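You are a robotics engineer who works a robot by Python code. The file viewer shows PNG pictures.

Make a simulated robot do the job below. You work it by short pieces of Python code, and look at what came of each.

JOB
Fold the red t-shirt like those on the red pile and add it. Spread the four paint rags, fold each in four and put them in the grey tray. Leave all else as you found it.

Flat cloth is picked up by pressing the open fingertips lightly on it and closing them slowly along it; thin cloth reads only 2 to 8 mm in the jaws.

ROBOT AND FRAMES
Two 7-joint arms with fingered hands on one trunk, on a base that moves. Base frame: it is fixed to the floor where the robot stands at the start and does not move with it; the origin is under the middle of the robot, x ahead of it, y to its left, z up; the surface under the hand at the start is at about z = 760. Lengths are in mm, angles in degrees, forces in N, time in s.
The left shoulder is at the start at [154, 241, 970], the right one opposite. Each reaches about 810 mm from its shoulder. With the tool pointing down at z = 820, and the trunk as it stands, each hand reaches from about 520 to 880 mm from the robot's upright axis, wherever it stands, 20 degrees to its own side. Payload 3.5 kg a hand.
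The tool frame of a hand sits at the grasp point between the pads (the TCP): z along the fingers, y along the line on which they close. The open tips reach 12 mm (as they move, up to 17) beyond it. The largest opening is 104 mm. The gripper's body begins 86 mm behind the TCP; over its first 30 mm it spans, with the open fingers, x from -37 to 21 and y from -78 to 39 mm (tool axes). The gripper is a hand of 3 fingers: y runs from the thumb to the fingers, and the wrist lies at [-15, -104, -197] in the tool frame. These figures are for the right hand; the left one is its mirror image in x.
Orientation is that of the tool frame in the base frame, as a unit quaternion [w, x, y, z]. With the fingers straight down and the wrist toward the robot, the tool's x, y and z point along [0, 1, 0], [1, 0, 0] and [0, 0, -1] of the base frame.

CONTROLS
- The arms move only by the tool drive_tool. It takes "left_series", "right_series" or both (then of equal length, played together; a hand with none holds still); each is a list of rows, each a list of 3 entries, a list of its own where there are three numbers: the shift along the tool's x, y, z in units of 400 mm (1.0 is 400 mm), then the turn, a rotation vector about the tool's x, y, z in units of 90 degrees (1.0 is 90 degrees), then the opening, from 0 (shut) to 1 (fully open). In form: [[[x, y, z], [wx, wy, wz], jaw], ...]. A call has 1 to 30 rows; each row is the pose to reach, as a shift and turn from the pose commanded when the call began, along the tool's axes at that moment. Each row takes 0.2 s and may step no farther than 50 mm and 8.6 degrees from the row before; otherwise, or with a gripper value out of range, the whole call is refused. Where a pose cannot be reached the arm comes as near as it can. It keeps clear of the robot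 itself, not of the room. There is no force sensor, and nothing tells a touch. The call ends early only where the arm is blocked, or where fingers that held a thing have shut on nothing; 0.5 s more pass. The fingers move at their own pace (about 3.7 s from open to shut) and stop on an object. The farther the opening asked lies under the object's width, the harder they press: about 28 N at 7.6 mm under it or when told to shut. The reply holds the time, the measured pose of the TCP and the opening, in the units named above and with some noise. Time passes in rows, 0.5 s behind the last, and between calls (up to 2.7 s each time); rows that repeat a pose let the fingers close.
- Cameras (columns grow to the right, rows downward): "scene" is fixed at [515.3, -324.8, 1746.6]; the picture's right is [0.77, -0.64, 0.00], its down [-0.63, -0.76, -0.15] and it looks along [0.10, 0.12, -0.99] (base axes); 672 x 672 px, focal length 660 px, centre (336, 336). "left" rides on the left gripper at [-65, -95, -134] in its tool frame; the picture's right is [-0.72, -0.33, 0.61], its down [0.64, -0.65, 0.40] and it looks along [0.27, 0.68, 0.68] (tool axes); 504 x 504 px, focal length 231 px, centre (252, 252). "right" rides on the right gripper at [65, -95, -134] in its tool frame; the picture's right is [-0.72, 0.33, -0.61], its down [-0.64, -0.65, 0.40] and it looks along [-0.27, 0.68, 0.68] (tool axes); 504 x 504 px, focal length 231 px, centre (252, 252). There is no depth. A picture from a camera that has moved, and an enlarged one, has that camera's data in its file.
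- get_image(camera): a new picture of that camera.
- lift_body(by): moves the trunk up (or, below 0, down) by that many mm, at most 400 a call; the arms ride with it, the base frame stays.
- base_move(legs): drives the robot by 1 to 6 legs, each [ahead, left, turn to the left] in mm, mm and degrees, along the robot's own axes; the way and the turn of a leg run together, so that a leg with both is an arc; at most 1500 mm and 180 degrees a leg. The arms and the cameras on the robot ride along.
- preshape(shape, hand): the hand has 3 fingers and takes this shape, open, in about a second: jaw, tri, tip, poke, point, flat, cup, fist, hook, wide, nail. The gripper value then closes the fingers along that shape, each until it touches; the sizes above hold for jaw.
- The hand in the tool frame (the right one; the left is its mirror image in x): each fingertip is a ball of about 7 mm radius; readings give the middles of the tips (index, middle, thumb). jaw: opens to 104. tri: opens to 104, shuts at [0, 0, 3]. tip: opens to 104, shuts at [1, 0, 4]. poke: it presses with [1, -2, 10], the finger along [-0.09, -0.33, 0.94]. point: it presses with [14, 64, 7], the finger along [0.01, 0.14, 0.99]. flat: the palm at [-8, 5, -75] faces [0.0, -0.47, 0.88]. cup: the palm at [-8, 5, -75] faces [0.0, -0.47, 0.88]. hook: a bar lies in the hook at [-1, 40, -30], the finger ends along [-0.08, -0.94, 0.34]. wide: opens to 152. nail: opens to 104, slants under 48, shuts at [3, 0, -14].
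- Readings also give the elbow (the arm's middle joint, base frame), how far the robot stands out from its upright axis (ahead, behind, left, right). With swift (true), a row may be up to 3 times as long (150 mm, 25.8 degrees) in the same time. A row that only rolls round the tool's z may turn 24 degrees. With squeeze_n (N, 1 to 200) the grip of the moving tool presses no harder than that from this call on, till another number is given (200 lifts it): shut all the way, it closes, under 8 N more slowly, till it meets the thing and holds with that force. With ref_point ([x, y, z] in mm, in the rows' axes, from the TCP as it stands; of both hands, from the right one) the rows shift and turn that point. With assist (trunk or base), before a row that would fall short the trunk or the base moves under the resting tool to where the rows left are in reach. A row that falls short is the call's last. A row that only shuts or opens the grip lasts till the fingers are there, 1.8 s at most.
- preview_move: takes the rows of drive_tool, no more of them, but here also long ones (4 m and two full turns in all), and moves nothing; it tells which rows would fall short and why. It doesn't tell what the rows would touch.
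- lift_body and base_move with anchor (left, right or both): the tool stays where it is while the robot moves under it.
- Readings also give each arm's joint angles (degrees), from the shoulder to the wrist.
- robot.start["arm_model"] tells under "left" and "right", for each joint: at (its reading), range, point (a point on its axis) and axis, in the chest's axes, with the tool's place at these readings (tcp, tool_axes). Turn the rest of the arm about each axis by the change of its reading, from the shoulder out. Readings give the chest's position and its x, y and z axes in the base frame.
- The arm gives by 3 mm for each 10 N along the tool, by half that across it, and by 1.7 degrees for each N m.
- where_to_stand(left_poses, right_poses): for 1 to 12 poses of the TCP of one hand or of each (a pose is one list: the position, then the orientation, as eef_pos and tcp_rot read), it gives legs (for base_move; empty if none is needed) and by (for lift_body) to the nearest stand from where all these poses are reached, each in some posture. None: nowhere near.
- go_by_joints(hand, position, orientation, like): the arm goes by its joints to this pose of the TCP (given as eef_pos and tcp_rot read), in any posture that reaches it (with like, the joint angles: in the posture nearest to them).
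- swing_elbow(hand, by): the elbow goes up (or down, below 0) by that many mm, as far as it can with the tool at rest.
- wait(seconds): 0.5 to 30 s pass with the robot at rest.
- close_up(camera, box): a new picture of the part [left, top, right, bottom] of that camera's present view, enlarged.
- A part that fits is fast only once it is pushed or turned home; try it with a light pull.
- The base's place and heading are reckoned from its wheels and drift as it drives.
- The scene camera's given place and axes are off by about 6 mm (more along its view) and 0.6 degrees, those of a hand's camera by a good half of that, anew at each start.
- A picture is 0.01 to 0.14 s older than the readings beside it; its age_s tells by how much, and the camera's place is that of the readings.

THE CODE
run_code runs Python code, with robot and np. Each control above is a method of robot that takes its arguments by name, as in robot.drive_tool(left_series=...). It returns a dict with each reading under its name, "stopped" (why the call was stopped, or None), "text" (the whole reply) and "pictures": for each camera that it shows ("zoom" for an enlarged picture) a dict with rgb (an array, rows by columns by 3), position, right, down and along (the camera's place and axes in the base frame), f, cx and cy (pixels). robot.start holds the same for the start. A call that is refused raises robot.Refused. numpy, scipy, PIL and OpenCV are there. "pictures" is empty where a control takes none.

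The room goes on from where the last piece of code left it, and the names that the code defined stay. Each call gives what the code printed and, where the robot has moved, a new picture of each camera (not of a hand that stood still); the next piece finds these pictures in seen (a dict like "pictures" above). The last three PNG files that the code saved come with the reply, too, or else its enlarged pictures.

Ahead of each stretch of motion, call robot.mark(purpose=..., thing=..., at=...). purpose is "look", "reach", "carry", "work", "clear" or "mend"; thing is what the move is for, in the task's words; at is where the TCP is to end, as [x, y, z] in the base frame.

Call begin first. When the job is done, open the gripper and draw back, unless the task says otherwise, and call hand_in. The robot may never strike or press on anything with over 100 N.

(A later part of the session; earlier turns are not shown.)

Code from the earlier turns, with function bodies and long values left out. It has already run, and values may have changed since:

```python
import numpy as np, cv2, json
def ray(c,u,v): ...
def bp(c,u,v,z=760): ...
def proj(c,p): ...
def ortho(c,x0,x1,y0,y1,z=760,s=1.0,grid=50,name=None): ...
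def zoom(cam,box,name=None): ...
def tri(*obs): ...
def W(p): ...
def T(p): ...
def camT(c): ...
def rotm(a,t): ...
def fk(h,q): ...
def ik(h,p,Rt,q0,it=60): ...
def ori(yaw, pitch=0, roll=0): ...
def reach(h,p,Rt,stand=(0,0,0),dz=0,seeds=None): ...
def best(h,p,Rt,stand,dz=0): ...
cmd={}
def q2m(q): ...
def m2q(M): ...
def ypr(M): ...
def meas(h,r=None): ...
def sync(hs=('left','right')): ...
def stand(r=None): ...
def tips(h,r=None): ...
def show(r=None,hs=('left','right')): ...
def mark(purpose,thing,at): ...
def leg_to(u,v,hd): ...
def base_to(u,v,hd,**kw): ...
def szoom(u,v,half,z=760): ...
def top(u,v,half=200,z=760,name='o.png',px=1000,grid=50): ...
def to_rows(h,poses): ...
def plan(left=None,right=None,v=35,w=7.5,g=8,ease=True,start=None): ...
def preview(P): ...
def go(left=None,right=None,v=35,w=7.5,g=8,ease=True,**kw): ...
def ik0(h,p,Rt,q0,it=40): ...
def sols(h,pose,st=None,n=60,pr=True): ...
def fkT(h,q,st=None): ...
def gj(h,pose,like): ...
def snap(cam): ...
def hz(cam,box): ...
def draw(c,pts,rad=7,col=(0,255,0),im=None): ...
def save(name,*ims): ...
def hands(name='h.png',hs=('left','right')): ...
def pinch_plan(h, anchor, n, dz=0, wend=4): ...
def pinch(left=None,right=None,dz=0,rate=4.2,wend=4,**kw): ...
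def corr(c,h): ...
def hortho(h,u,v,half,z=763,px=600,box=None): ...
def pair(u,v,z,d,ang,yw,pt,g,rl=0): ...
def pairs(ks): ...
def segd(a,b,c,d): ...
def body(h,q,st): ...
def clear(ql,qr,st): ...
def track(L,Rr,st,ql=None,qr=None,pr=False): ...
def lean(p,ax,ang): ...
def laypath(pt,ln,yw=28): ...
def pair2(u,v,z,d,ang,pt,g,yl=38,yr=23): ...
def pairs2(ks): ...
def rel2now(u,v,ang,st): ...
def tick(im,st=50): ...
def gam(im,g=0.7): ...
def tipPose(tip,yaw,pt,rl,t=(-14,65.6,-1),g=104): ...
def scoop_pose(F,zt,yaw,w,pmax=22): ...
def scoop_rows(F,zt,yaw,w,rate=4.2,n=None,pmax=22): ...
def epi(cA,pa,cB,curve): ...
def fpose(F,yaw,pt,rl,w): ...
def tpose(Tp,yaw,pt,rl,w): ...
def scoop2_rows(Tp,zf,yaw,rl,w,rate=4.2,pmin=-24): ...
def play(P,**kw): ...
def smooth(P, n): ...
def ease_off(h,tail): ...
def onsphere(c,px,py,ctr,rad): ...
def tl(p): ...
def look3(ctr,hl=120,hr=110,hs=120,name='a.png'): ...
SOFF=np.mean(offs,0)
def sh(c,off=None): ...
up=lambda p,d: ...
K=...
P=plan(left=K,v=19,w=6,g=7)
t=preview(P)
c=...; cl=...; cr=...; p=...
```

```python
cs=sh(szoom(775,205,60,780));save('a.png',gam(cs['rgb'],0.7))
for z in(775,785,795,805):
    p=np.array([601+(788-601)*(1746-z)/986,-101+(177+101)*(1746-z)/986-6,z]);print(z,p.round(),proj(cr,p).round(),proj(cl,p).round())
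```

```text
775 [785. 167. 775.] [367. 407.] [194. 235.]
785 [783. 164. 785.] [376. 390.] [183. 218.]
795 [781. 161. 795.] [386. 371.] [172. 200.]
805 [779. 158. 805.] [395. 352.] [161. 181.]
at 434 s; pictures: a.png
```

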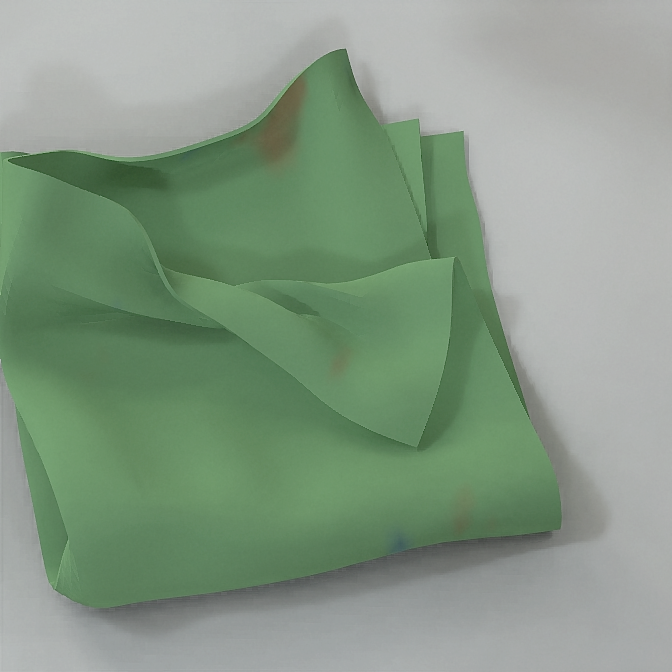

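```python
mark('mend','green rag',[795,300,790])
K=[fpose((758,230,850),-86,-5,0,40),fpose((764,165,815),-86,-8,0,52),fpose((765,160,785),-86,-8,0,54),fpose((772,190,782),-86,-8,0,54),fpose((786,232,783),-86,-8,0,46),fpose((792,275,784),-86,-8,0,36),fpose((790,290,808),-84,-3,0,32),[745,360,880,-60,0,0,36]]
P=plan(left=K,v=21,w=6,g=7);t=preview(P);print(t[:100])
if 'short' not in t:
    play(P);show(hs=['left'])
    c=snap('right');p=proj(c,np.array([755,210,780.]))
    cr=corr(hz('right',[p[0]-50,p[1]-50,p[0]+50,p[1]+50]),'right')
    p=proj(snap('left'),np.array([755,210,780.]));cl=corr(hz('left',[p[0]-75,p[1]-75,p[0]+75,p[1]+75]),'left')
    save('a.png',gam(cr['rgb'],0.55),gam(cl['rgb'],0.8));top(760,210,110,name='c.png')
```

```text
every row is in reach
left fingertips at the last pose, as now bent (base frame): [[823.0, 20.0, 876
t 439.2 stopped None stand [83.2 55.8  0. ]
  left meas [745.4 359.7 880.4 -59.8   0.    0.1  36.8] cmd [745. 360. 880. -60.  -0.   0.  36.] 
     tips [752.2 334.9 876.5 767.6 342.4 876.2 731.9 381.8 878.1] q [120.  52. -82.  70. 114. -76. -40.] elbow [ 442.  519. 1005.]
at 439 s; pictures: scene, left, a.png, c.png
```

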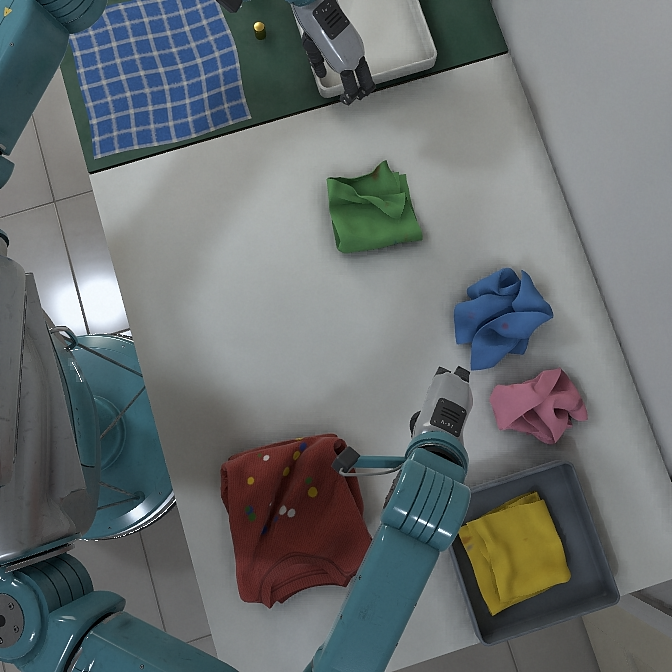

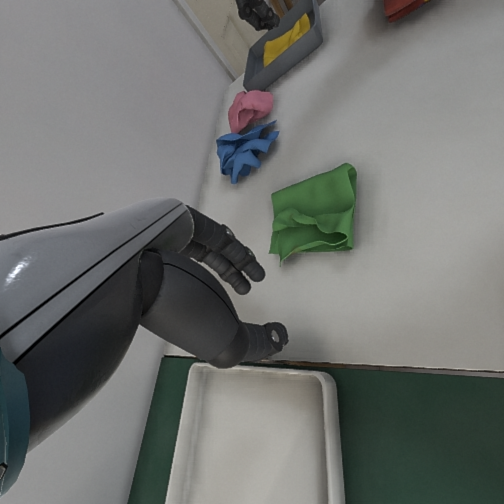

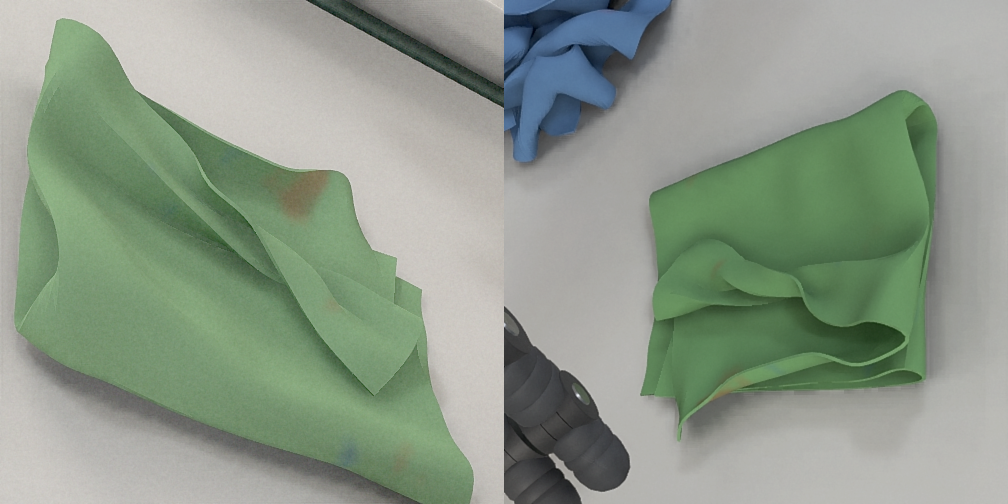

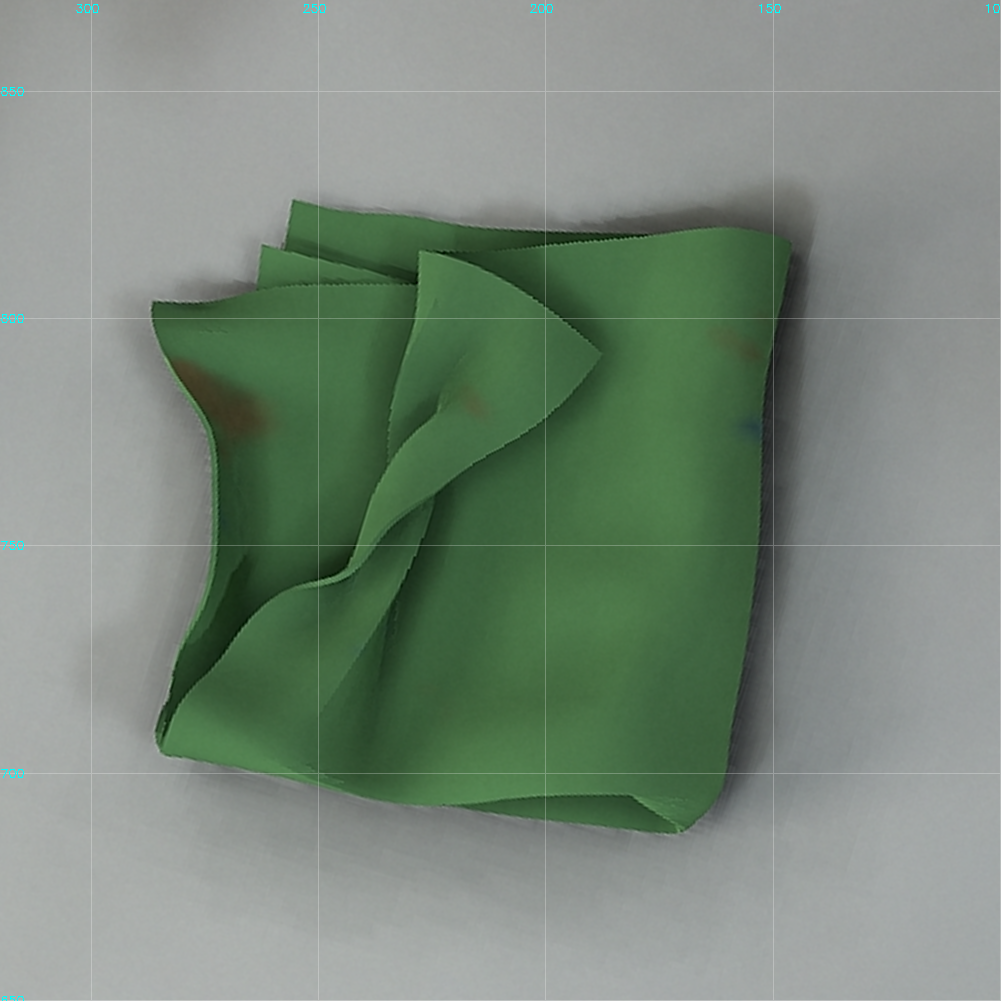

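```python
cs=sh(szoom(775,205,60,780));save('a.png',gam(cs['rgb'],0.7),gam(cr['rgb'],0.55))
def scn(u,v): return tuple(proj(cs,np.array([u,v,760.])+SOFF))
print('tip',tri((cs,*scn(792,188)),(cr,376,395)))
fe=[scn(*p) for p in [(792,188),(778,203),(765,222),(752,237),(744,246),(738,260),(720,275)]]
for pa in [(345,362),(315,325),(280,270),(250,222),(205,170)]: print(pa,epi(cr,pa,cs,fe))
print('red spot',tri((cs,*scn(793,157)),(cr,397,458)),'spot on flap',tri((cs,*scn(781,216)),(cr,335,305)))
print('far edge',[epi(cr,pa,cs,[scn(*p) for p in [(817,146),(820,160),(817,190),(814,228)]]) for pa in [(462,440),(440,400),(425,365)]])
print('apex',tri((cs,*scn(815,227)),(cr,422,320)))
```

```text
tip (array([790.8, 177.9, 772.9]), [0.2, 0.2])
(345, 362) (array([781.7, 187. , 773.9]), [0.1, 0.1])
(315, 325) (array([772.9, 196.9, 775.7]), [0.1, 0.1])
(280, 270) (array([762. , 209.7, 780.6]), [0.1, 0.1])
(250, 222) (array([752.2, 217.9, 786.7]), [0.1, 0.1])
(205, 170) (array([740.4, 231.2, 788.1]), [0.0, 0.0])
red spot (array([789.9, 146.3, 778.4]), [0.7, 0.7]) spot on flap (array([778.5, 203. , 780.7]), [0.2, 0.2])
far edge [(array([815.5, 162.2, 779.2]), [0.0, 0.0]), (array([814.5, 183. , 774.6]), [0.1, 0.1]), (array([813.6, 200. , 772.7]), [0.1, 0.1])]
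apex (array([812.4, 214.4, 778.6]), [0.4, 0.4])
at 439 s; pictures: a.png
```

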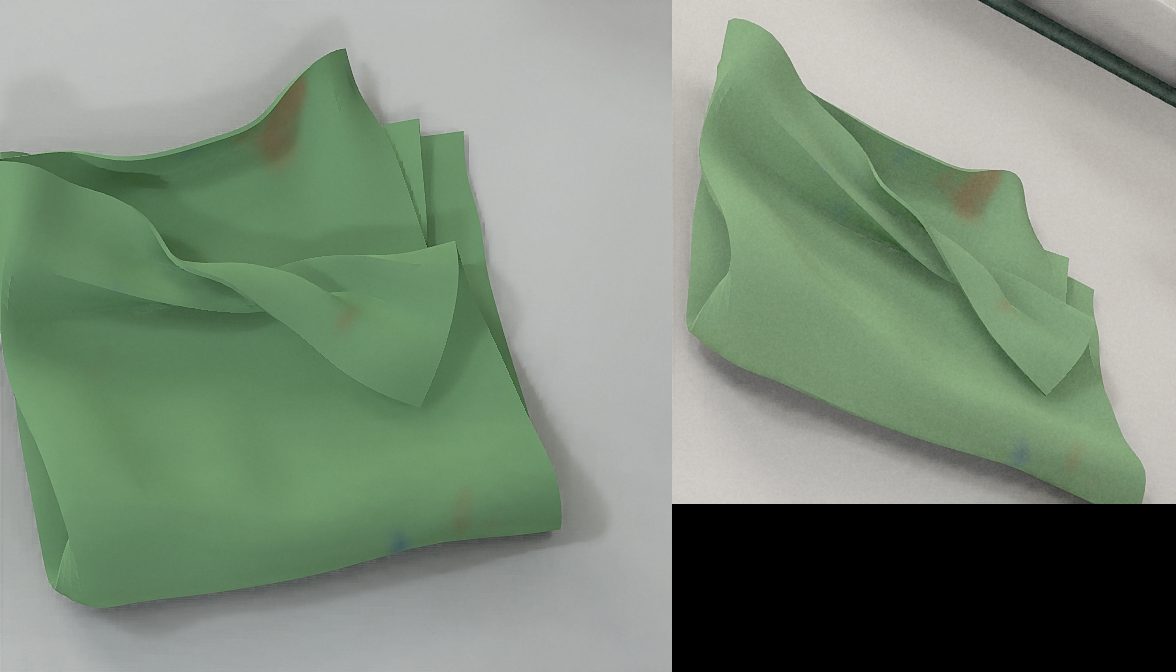

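```python
K=[fpose((745,260,850),-80,-5,0,40),fpose((742,198,805),-86,-10,0,50),fpose((742,198,777),-86,-10,0,54),fpose((763,214,775.5),-86,-10,0,54),fpose((787,237,776),-86,-10,0,50),fpose((795,272,777),-86,-10,0,42),fpose((795,288,800),-84,-5,0,34),[745,360,880,-60,0,0,36]]
P=plan(left=K,v=20,w=6,g=7);t=preview(P);print(t[:100])
if 'short' not in t:
    play(P);show(hs=['left'])
    c=snap('right');p=proj(c,np.array([755,210,780.]))
    cr=corr(hz('right',[p[0]-50,p[1]-50,p[0]+50,p[1]+50]),'right')
    p=proj(snap('left'),np.array([755,210,780.]));cl=corr(hz('left',[p[0]-75,p[1]-75,p[0]+75,p[1]+75]),'left')
    save('a.png',gam(cr['rgb'],0.55),gam(cl['rgb'],0.8));top(770,220,120,name='c.png')
```

```text
every row is in reach
left fingertips at the last pose, as now bent (base frame): [[824.0, 19.0, 876
t 444.1 stopped None stand [83.2 55.8  0. ]
  left meas [745.3 360.1 880.9 -59.8  -0.1   0.2  34.5] cmd [745. 360. 880. -60.   0.   0.  36.] 
     tips [751.7 336.5 876.5 767.5 342.8 876.7 731.7 382.2 878.6] q [119.  51. -80.  70. 113. -77. -40.] elbow [ 442.  518. 1004.]
at 444 s; pictures: scene, a.png, c.png
```

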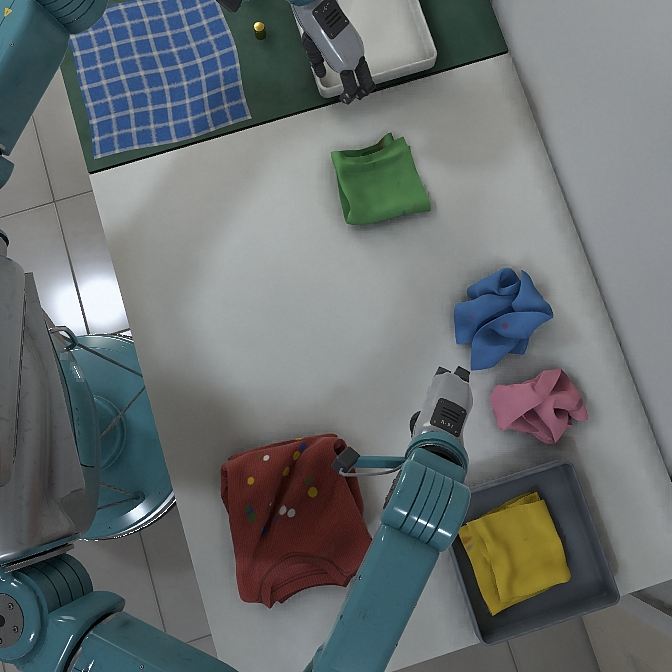

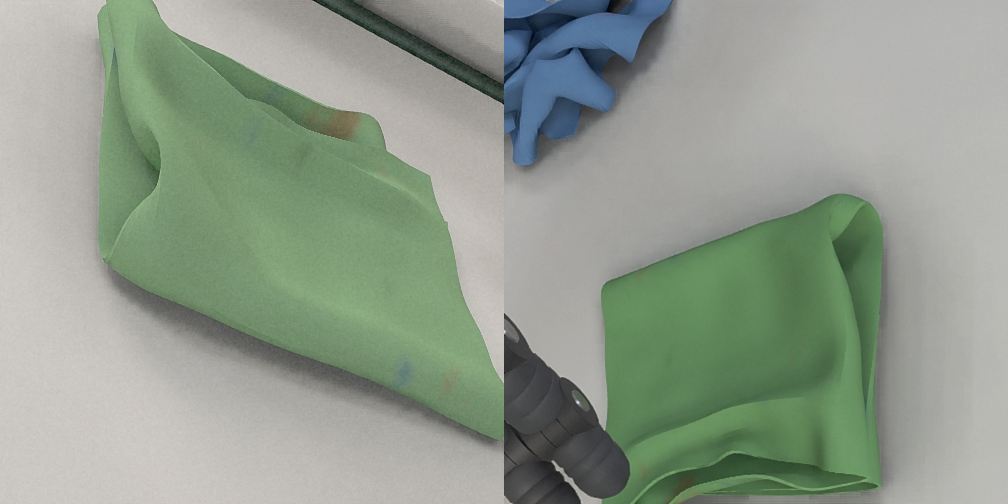

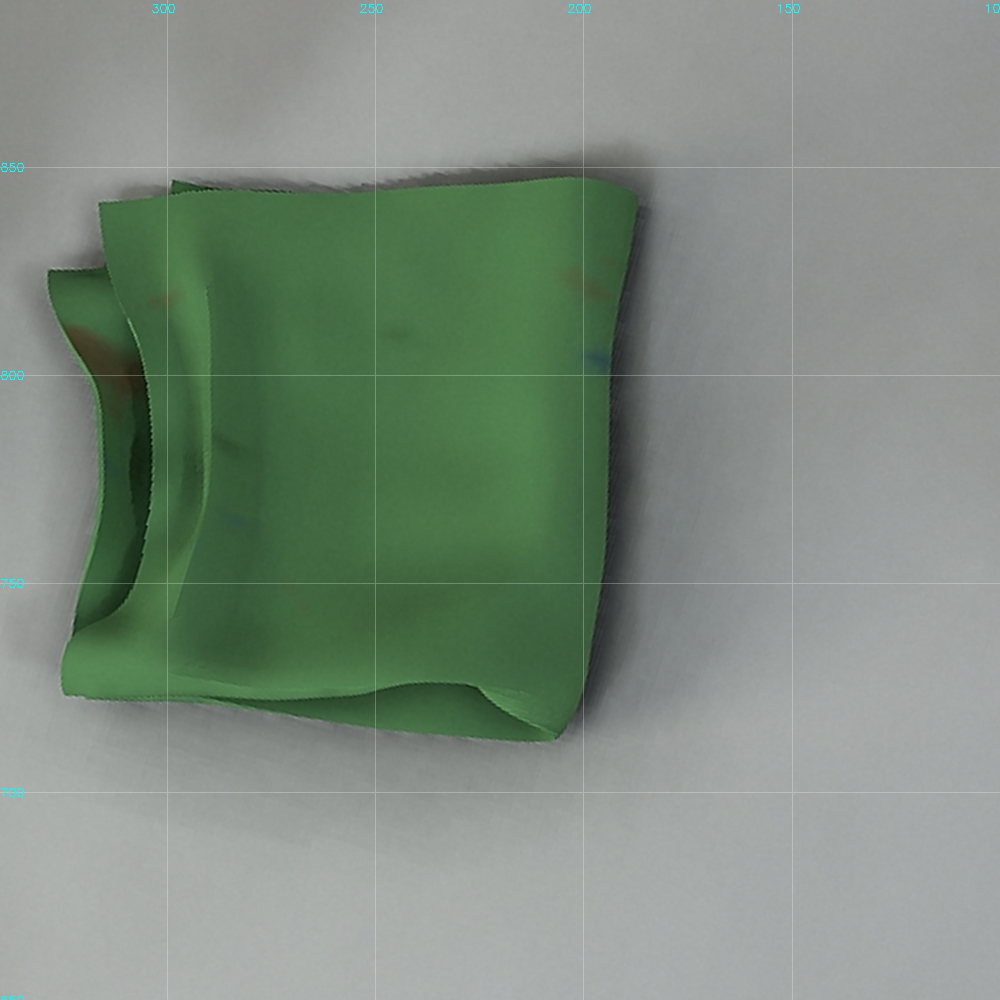

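```python
for yw,rl in[(86,0),(80,-4),(75,-5)]:
    pg=tpose((764,176,765.5),yw,5.5,rl,32);
    q=[107,0,-80,45,100,-65,-50];q,e,m=reach('right',pg[:3],ori(*pg[3:6]),stand(),0,q);print(np.round(pg,1),q.round(),round(e),round(m))
pg=tpose((762,176,765.5),80,5.5,-4,32)
K=[[745,60,880,62,3,0,34],[762,180,825,78,5,-3,32],up(pg,30)]
P=plan(right=K,v=32);t=preview({'right':np.vstack([P['right'],[pg]])});print(t[:200],track([cmd['left']]*len(P['right']),P['right'],stand()))
```

```text
[765.6 199.  770.9  86.    5.5   0.   32. ] [109. -21. -66.   4. 104. -68. -66.] 38 2
[767.8 198.8 770.9  80.    5.5  -4.   32. ] [106. -13. -75.  31.  99. -58. -45.] 0 10
[769.7 198.4 770.9  75.    5.5  -5.   32. ] [106.  -9. -78.  40.  94. -54. -33.] 0 14
every row is in reach
right fingertips at the last pose, as now bent (base frame): [[791.0, -87.0, 769.0], [806.0, -97.0, 770.0], [769.0, -133.0, 766.0]] (0, 11, 87)
at 444 s; pictures: scene
```

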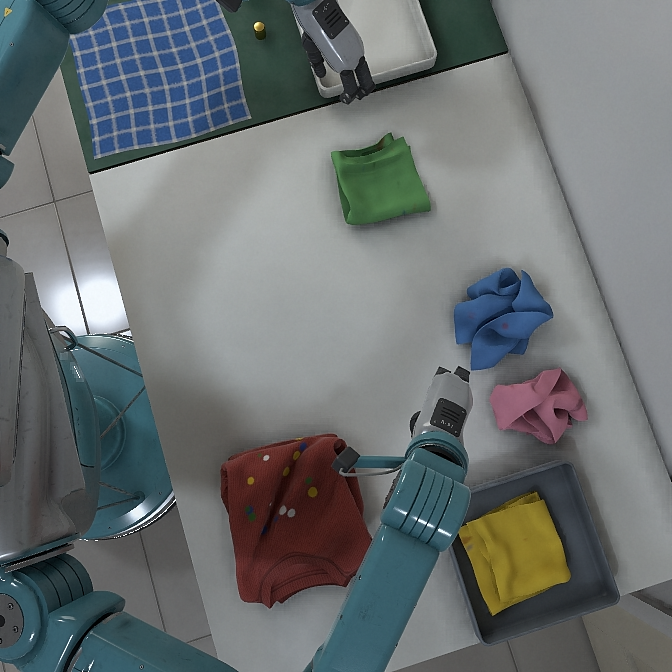

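```python
pg=tpose((762,177,765.5),76,5.5,-4,29)
K=[[745,60,880,60,3,0,32],[760,180,830,74,5,-3,30],up(pg,30)]
P=plan(right=K,v=32);t=preview(P);print(t[:100])
if 'short' not in t:
    mark('reach','green rag',pg[:3])
    play(P);show(hs=['right'])
    save('b.png',hortho('right',770,205,70,z=770))
```

```text
every row is in reach
right fingertips at the last pose, as now bent (base frame): [[794.0, -89.0, 7
t 447.0 stopped None stand [83.2 55.8  0. ]
  right meas [766.8 197.9 800.9  75.7   5.7  -3.9  29.2] cmd [767.  198.  800.8  76.    5.5  -4.   29. ] 
     tips [766.8 221.3 798.  784.  216.6 800.2 761.4 176.9 795.9] q [111.  -9. -83.  39. 104. -55. -35.] elbow [ 529. -107.  973.]
at 447 s; pictures: scene, right, b.png
```

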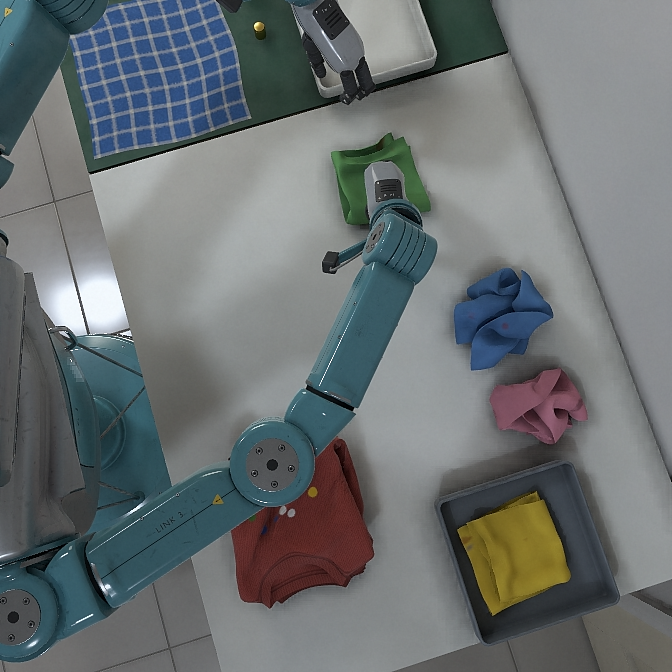

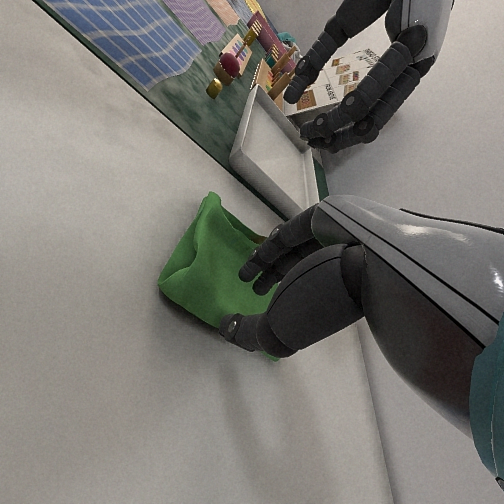

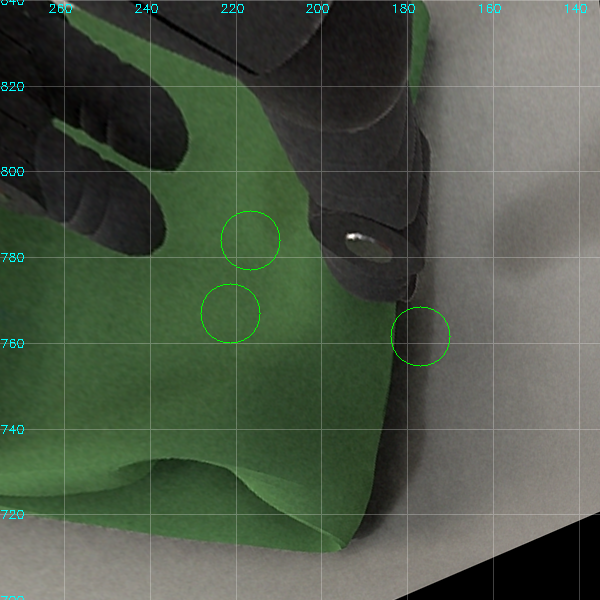

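```python
pg=tpose((761,173,765),76,8,-4,30)
go(right=[up(pg,14),pg],v=18);show(hs=['right'])
r=pinch(right=1,dz=-1.5,wend=10,squeeze_n=12);show(hs=['right'])
mark('carry','green rag',[770,-320,800])
play({'right':ease_off('right',[(0,1,16),(0,4,32),(0,8,50)])});show(hs=['right'])
p=proj(snap('left'),np.array([775,230,795.]));cl=corr(hz('left',[p[0]-80,p[1]-80,p[0]+80,p[1]+80]),'left')
save('a.png',gam(cl['rgb'],0.8),gam(hz('right',[114,185,354,425])['rgb'],0.55))
```

```text
t 447.9 stopped None stand [83.2 55.8  0. ]
  right meas [765.7 194.6 775.7  75.8   8.1  -4.2  30.1] cmd [766.1 194.2 771.3  76.    8.   -4.   30. ] 
     tips [765.7 218.  773.7 782.9 213.2 776.  760.5 173.7 769.8] q [107.  -5. -83.  45. 101. -50. -34.] elbow [ 533. -126.  953.]
t 450.1 stopped None stand [83.2 55.8  0. ]
  right meas [768.1 203.8 772.7  75.8   8.2  -4.   12.2] cmd [768.5 203.9 771.2  76.    8.   -4.    0. ] 
     tips [765.9 214.5 770.1 781.5 210.9 772.1 766.7 198.1 770.4] q [107.  -8. -82.  41. 102. -50. -36.] elbow [ 529. -111.  951.]
t 451.6 stopped None stand [83.2 55.8  0. ]
  right meas [768.1 212.  821.4  75.9   8.1  -4.1  10.8] cmd [768.5 211.9 821.2  76.    8.   -4.    0. ] 
     tips [764.7 223.7 819.6 780.4 218.6 820.6 765.9 206.1 819. ] q [112. -10. -82.  37. 105. -54. -36.] elbow [527. -99. 981.]
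at 452 s; pictures: scene, right, a.png
```

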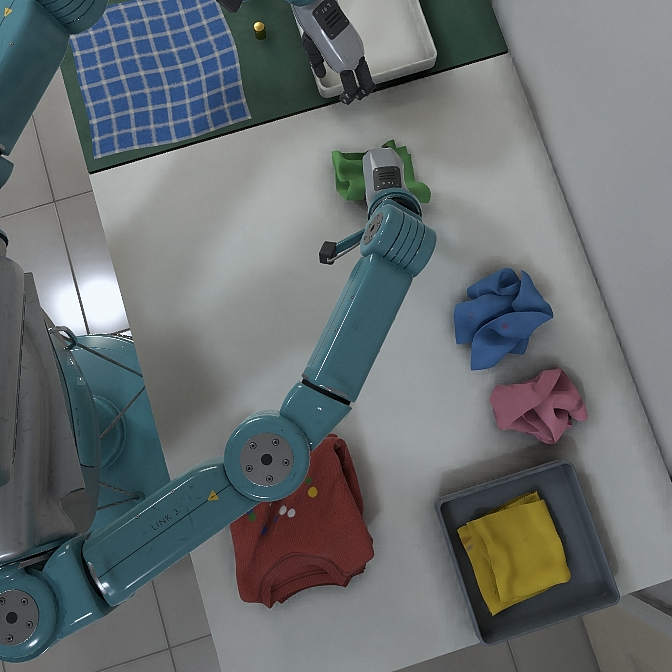

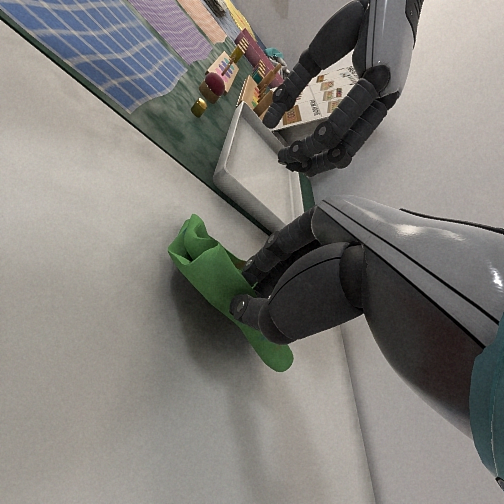

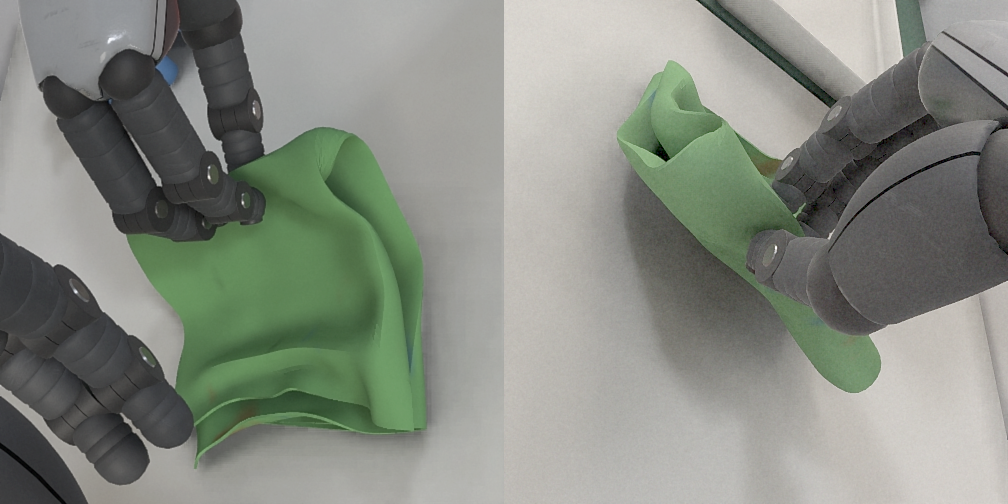

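```python
K=[[768,212,880,74,7,-4,0],[778,140,945,62,6,-2,0],[835,-100,965,30,9,0,0],[912,-295,945,4,16,0,0],[922,-316,898,0,18,0,0],[868,-316,876,0,15,0,0],[812,-316,846,0,12,0,0],[784,-316,818,0,11,0,0],[770,-316,800,0,10,0,0]]
P=plan(right=K,v=34,w=7);t=preview(P);print(t[:300],len(P['right']))
```

```text
every row is in reach
right fingertips at the last pose, as now bent (base frame): [[599.0, -587.0, 799.0], [592.0, -601.0, 799.0], [582.0, -585.0, 798.0]] 27
at 452 s; pictures: scene
```

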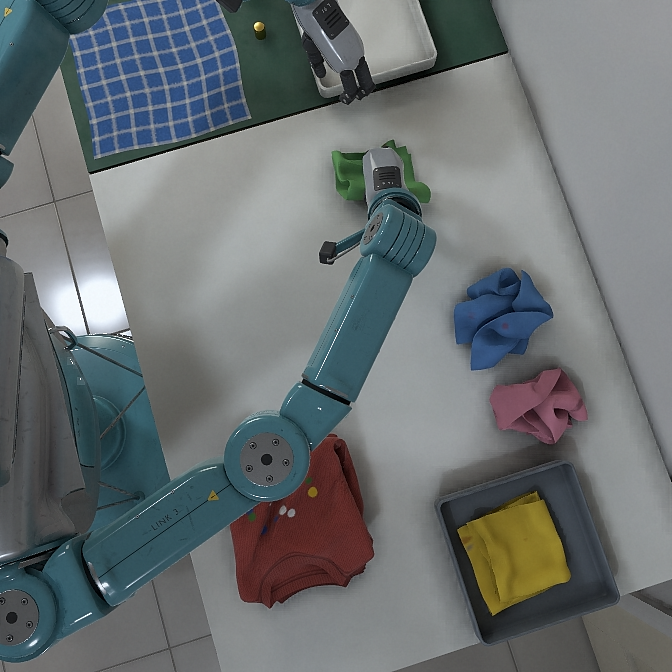

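```python
P=plan(right=K[:3]+[[915,-312,938,1,17,0,0]],v=36,w=7);play(P);show(hs=['right'])
cr=corr(hz('right',[94,185,354,445]),'right');cs=szoom(900,-325,110,880);save('a.png',gam(cr['rgb'],0.6),gam(cs['rgb'],0.7))
```

```text
t 455.9 stopped None stand [83.2 55.8  0. ]
  right meas [ 914.5 -312.6  937.8    1.2   16.9    0.1    5.1] cmd [ 915. -312.  938.    1.   17.    0.    0.] 
     tips [ 923.1 -307.6  937.2  923.8 -322.9  936.4  907.5 -315.5  933.4] q [126.  38. -92.  46.  86. -49.   9.] elbow [ 485. -342. 1035.]
at 457 s; pictures: scene, right, a.png
```

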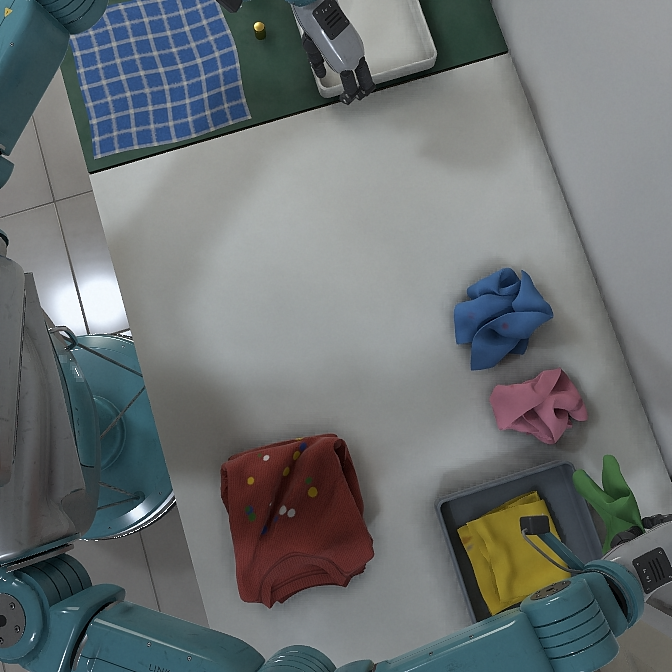

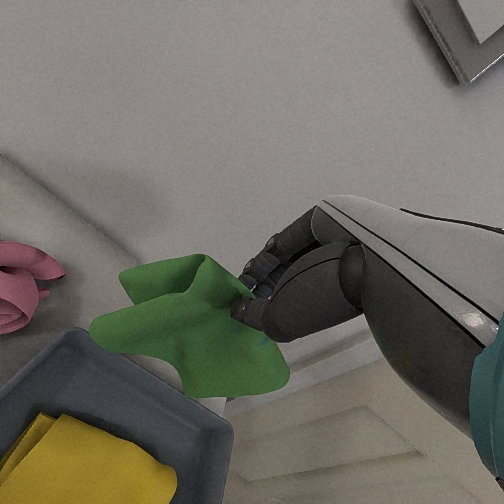

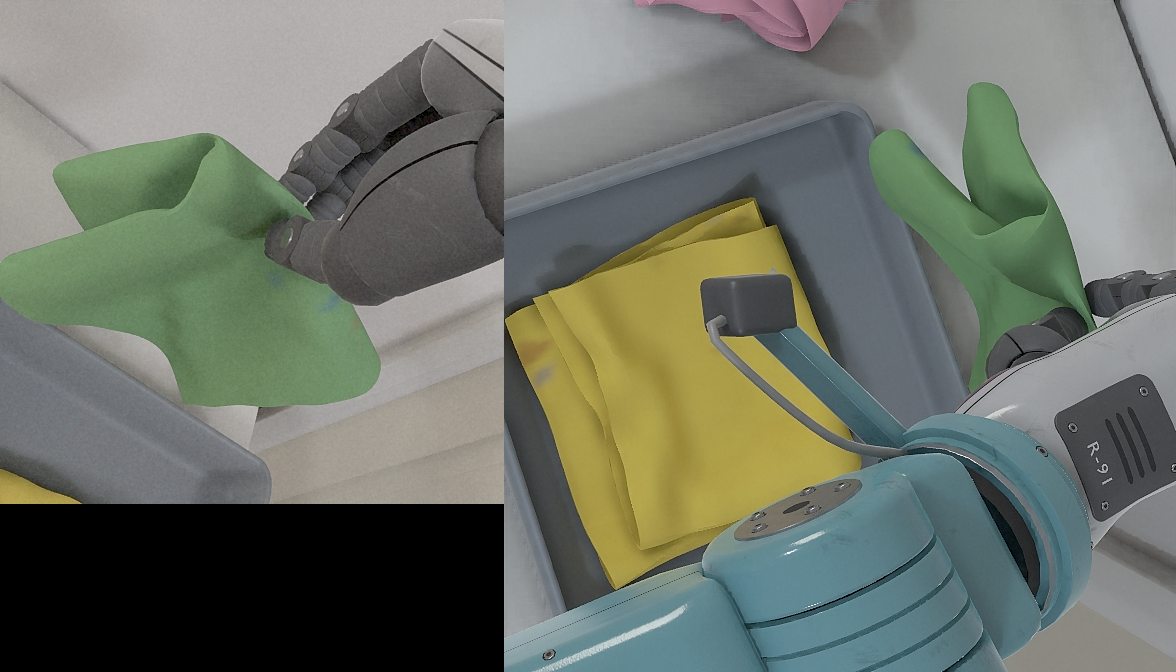

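```python
for nm,a,b in [('thumb-side crease',(378,140),(5,278)),('finger-side crease',(480,88),(57,170)),('closed',(535,195),(210,137))]:
    print(nm,tri((cs,*a),(cr,*b)))
tc=cmd['right'][:3]
print(onsphere(cr,185,403,tc,125),onsphere(cr,378,385,tc,80))
```

```text
thumb-side crease (array([ 903.9, -246.7,  818.3]), [0.1, 0.1])
finger-side crease (array([ 940.7, -232.2,  852.4]), [1.9, 1.9])
closed (array([ 912.8, -265.2,  943.6]), [1.4, 1.4])
[array([ 809.2, -272. ,  991.1]), array([ 899.3, -350.6,  820.2])] [array([ 843.8, -322.8,  972.8]), array([ 895.8, -386.3,  915.2])]
at 457 s; pictures: none, as the robot has not moved
```

```python
K=[[936,-328,925,-3,21,0,0],[936,-330,896,-4,22,0,0],[872,-330,876,-4,16,0,0],[812,-328,846,-4,12,0,0],[784,-326,820,-4,11,0,0],[768,-325,802,-4,10,0,0]]
P=plan(right=K,v=27,w=7);t=preview(P);print(t[:300],len(P['right']))
if 'short' not in t:
    play(P);show(hs=['right'])
    save('a.png',gam(hz('right',[54,135,384,465])['rgb'],0.6));top(805,-325,130,z=785,name='c.png',grid=20)
```

```text
every row is in reach
right fingertips at the last pose, as now bent (base frame): [[592.0, -595.0, 801.0], [585.0, -610.0, 800.0], [575.0, -594.0, 799.0]] 11
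t 459.7 stopped None stand [83.2 55.8  0. ]
  right meas [ 767.7 -324.8  801.8   -3.7    9.8    0.1    5.1] cmd [ 768. -325.  802.   -4.   10.    0.    0.] 
     tips [ 776.2 -319.3  799.9  775.9 -335.8  799.2  760.  -327.   798.3] q [ 124.   67. -104.   98.   61.  -50.   48.] elbow [ 377. -448.  996.]
at 460 s; pictures: scene, right, a.png, c.png
```

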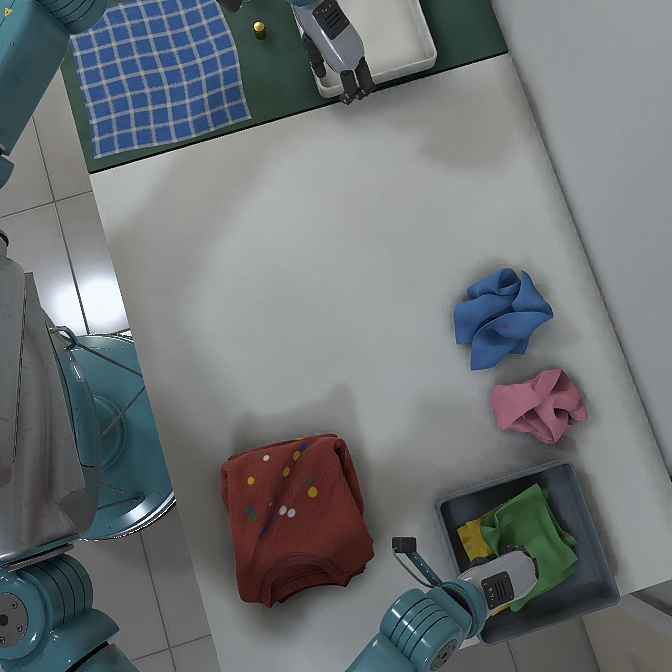

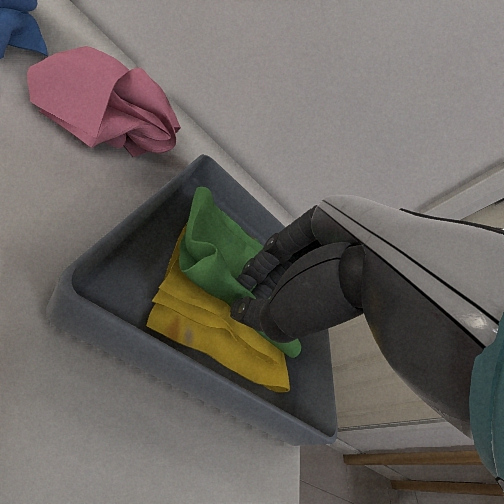

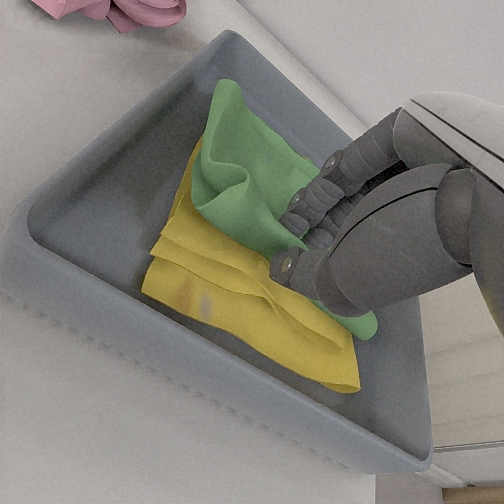

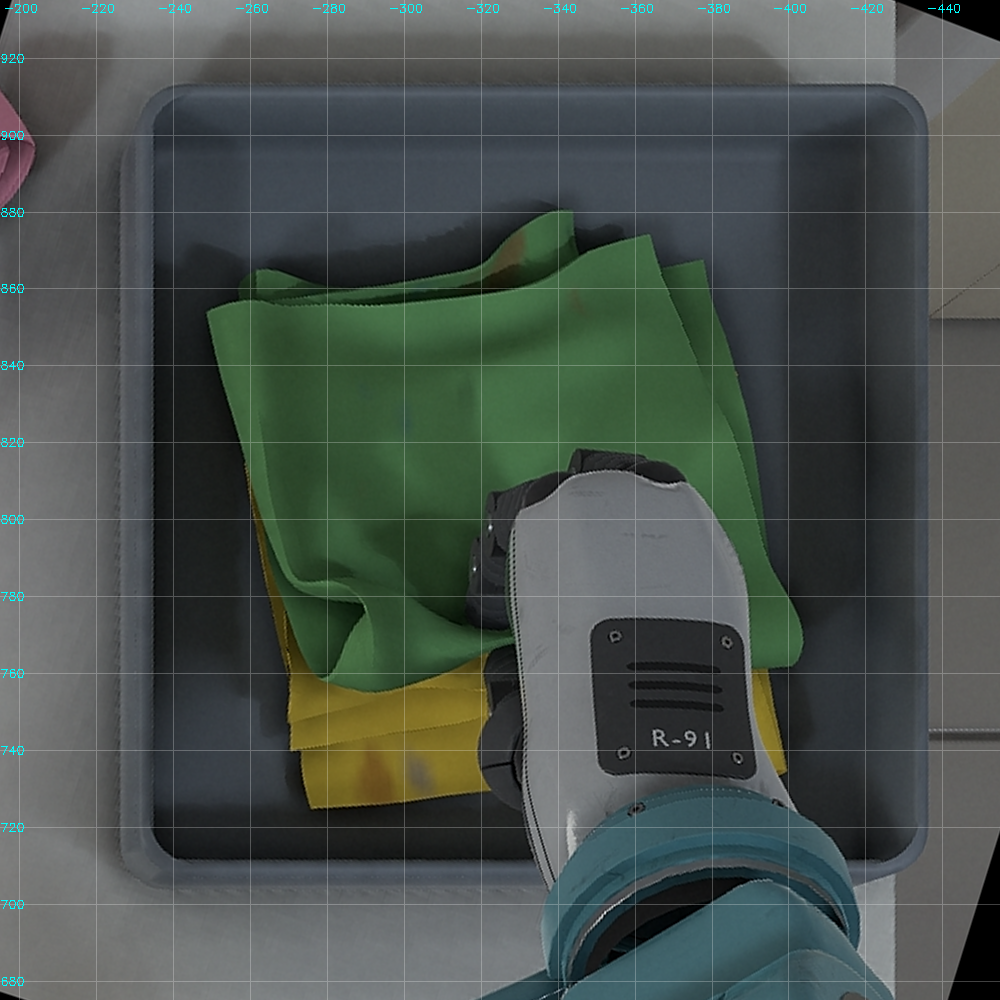

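```python
mark('clear','green rag',[770,-200,900])
K=[[764,-325,797,-4,6,0,0],[764,-325,799,-4,3,0,18],[760,-323,830,-2,3,0,24],[765,-220,890,15,4,0,34]]
P=plan(right=K,v=26,w=7,g=6);t=preview(P);print(t[:100])
if 'short' not in t:
    play(P);show(hs=['right'])
    top(805,-325,130,z=785,name='c.png',grid=20)
    p=proj(snap('right'),np.array([860,-20,775.]));cr=corr(hz('right',[p[0]-65,p[1]-65,p[0]+65,p[1]+65]),'right');cs=szoom(870,-10,80,775)
    p=proj(snap('left'),np.array([860,-20,775.]));cl=corr(hz('left',[p[0]-42,p[1]-42,p[0]+42,p[1]+42]),'left')
    save('a.png',gam(cl['rgb'],0.8),gam(cr['rgb'],0.6),gam(cs['rgb'],0.8));top(880,-10,100,z=765,name='b.png',grid=20)
```

```text
every row is in reach
right fingertips at the last pose, as now bent (base frame): [[629.0, -493.0, 
t 463.0 stopped None stand [83.2 55.8  0. ]
  right meas [ 764.5 -220.9  890.3   15.     3.7    0.1   33.6] cmd [ 765. -220.  890.   15.    4.    0.   34.] 
     tips [ 786.1 -208.4  887.2  790.8 -225.3  887.6  742.2 -226.8  885.5] q [ 133.   55. -100.   93.   85.  -60.   26.] elbow [ 420. -413. 1039.]
at 463 s; pictures: scene, right, c.png, a.png, b.png
```

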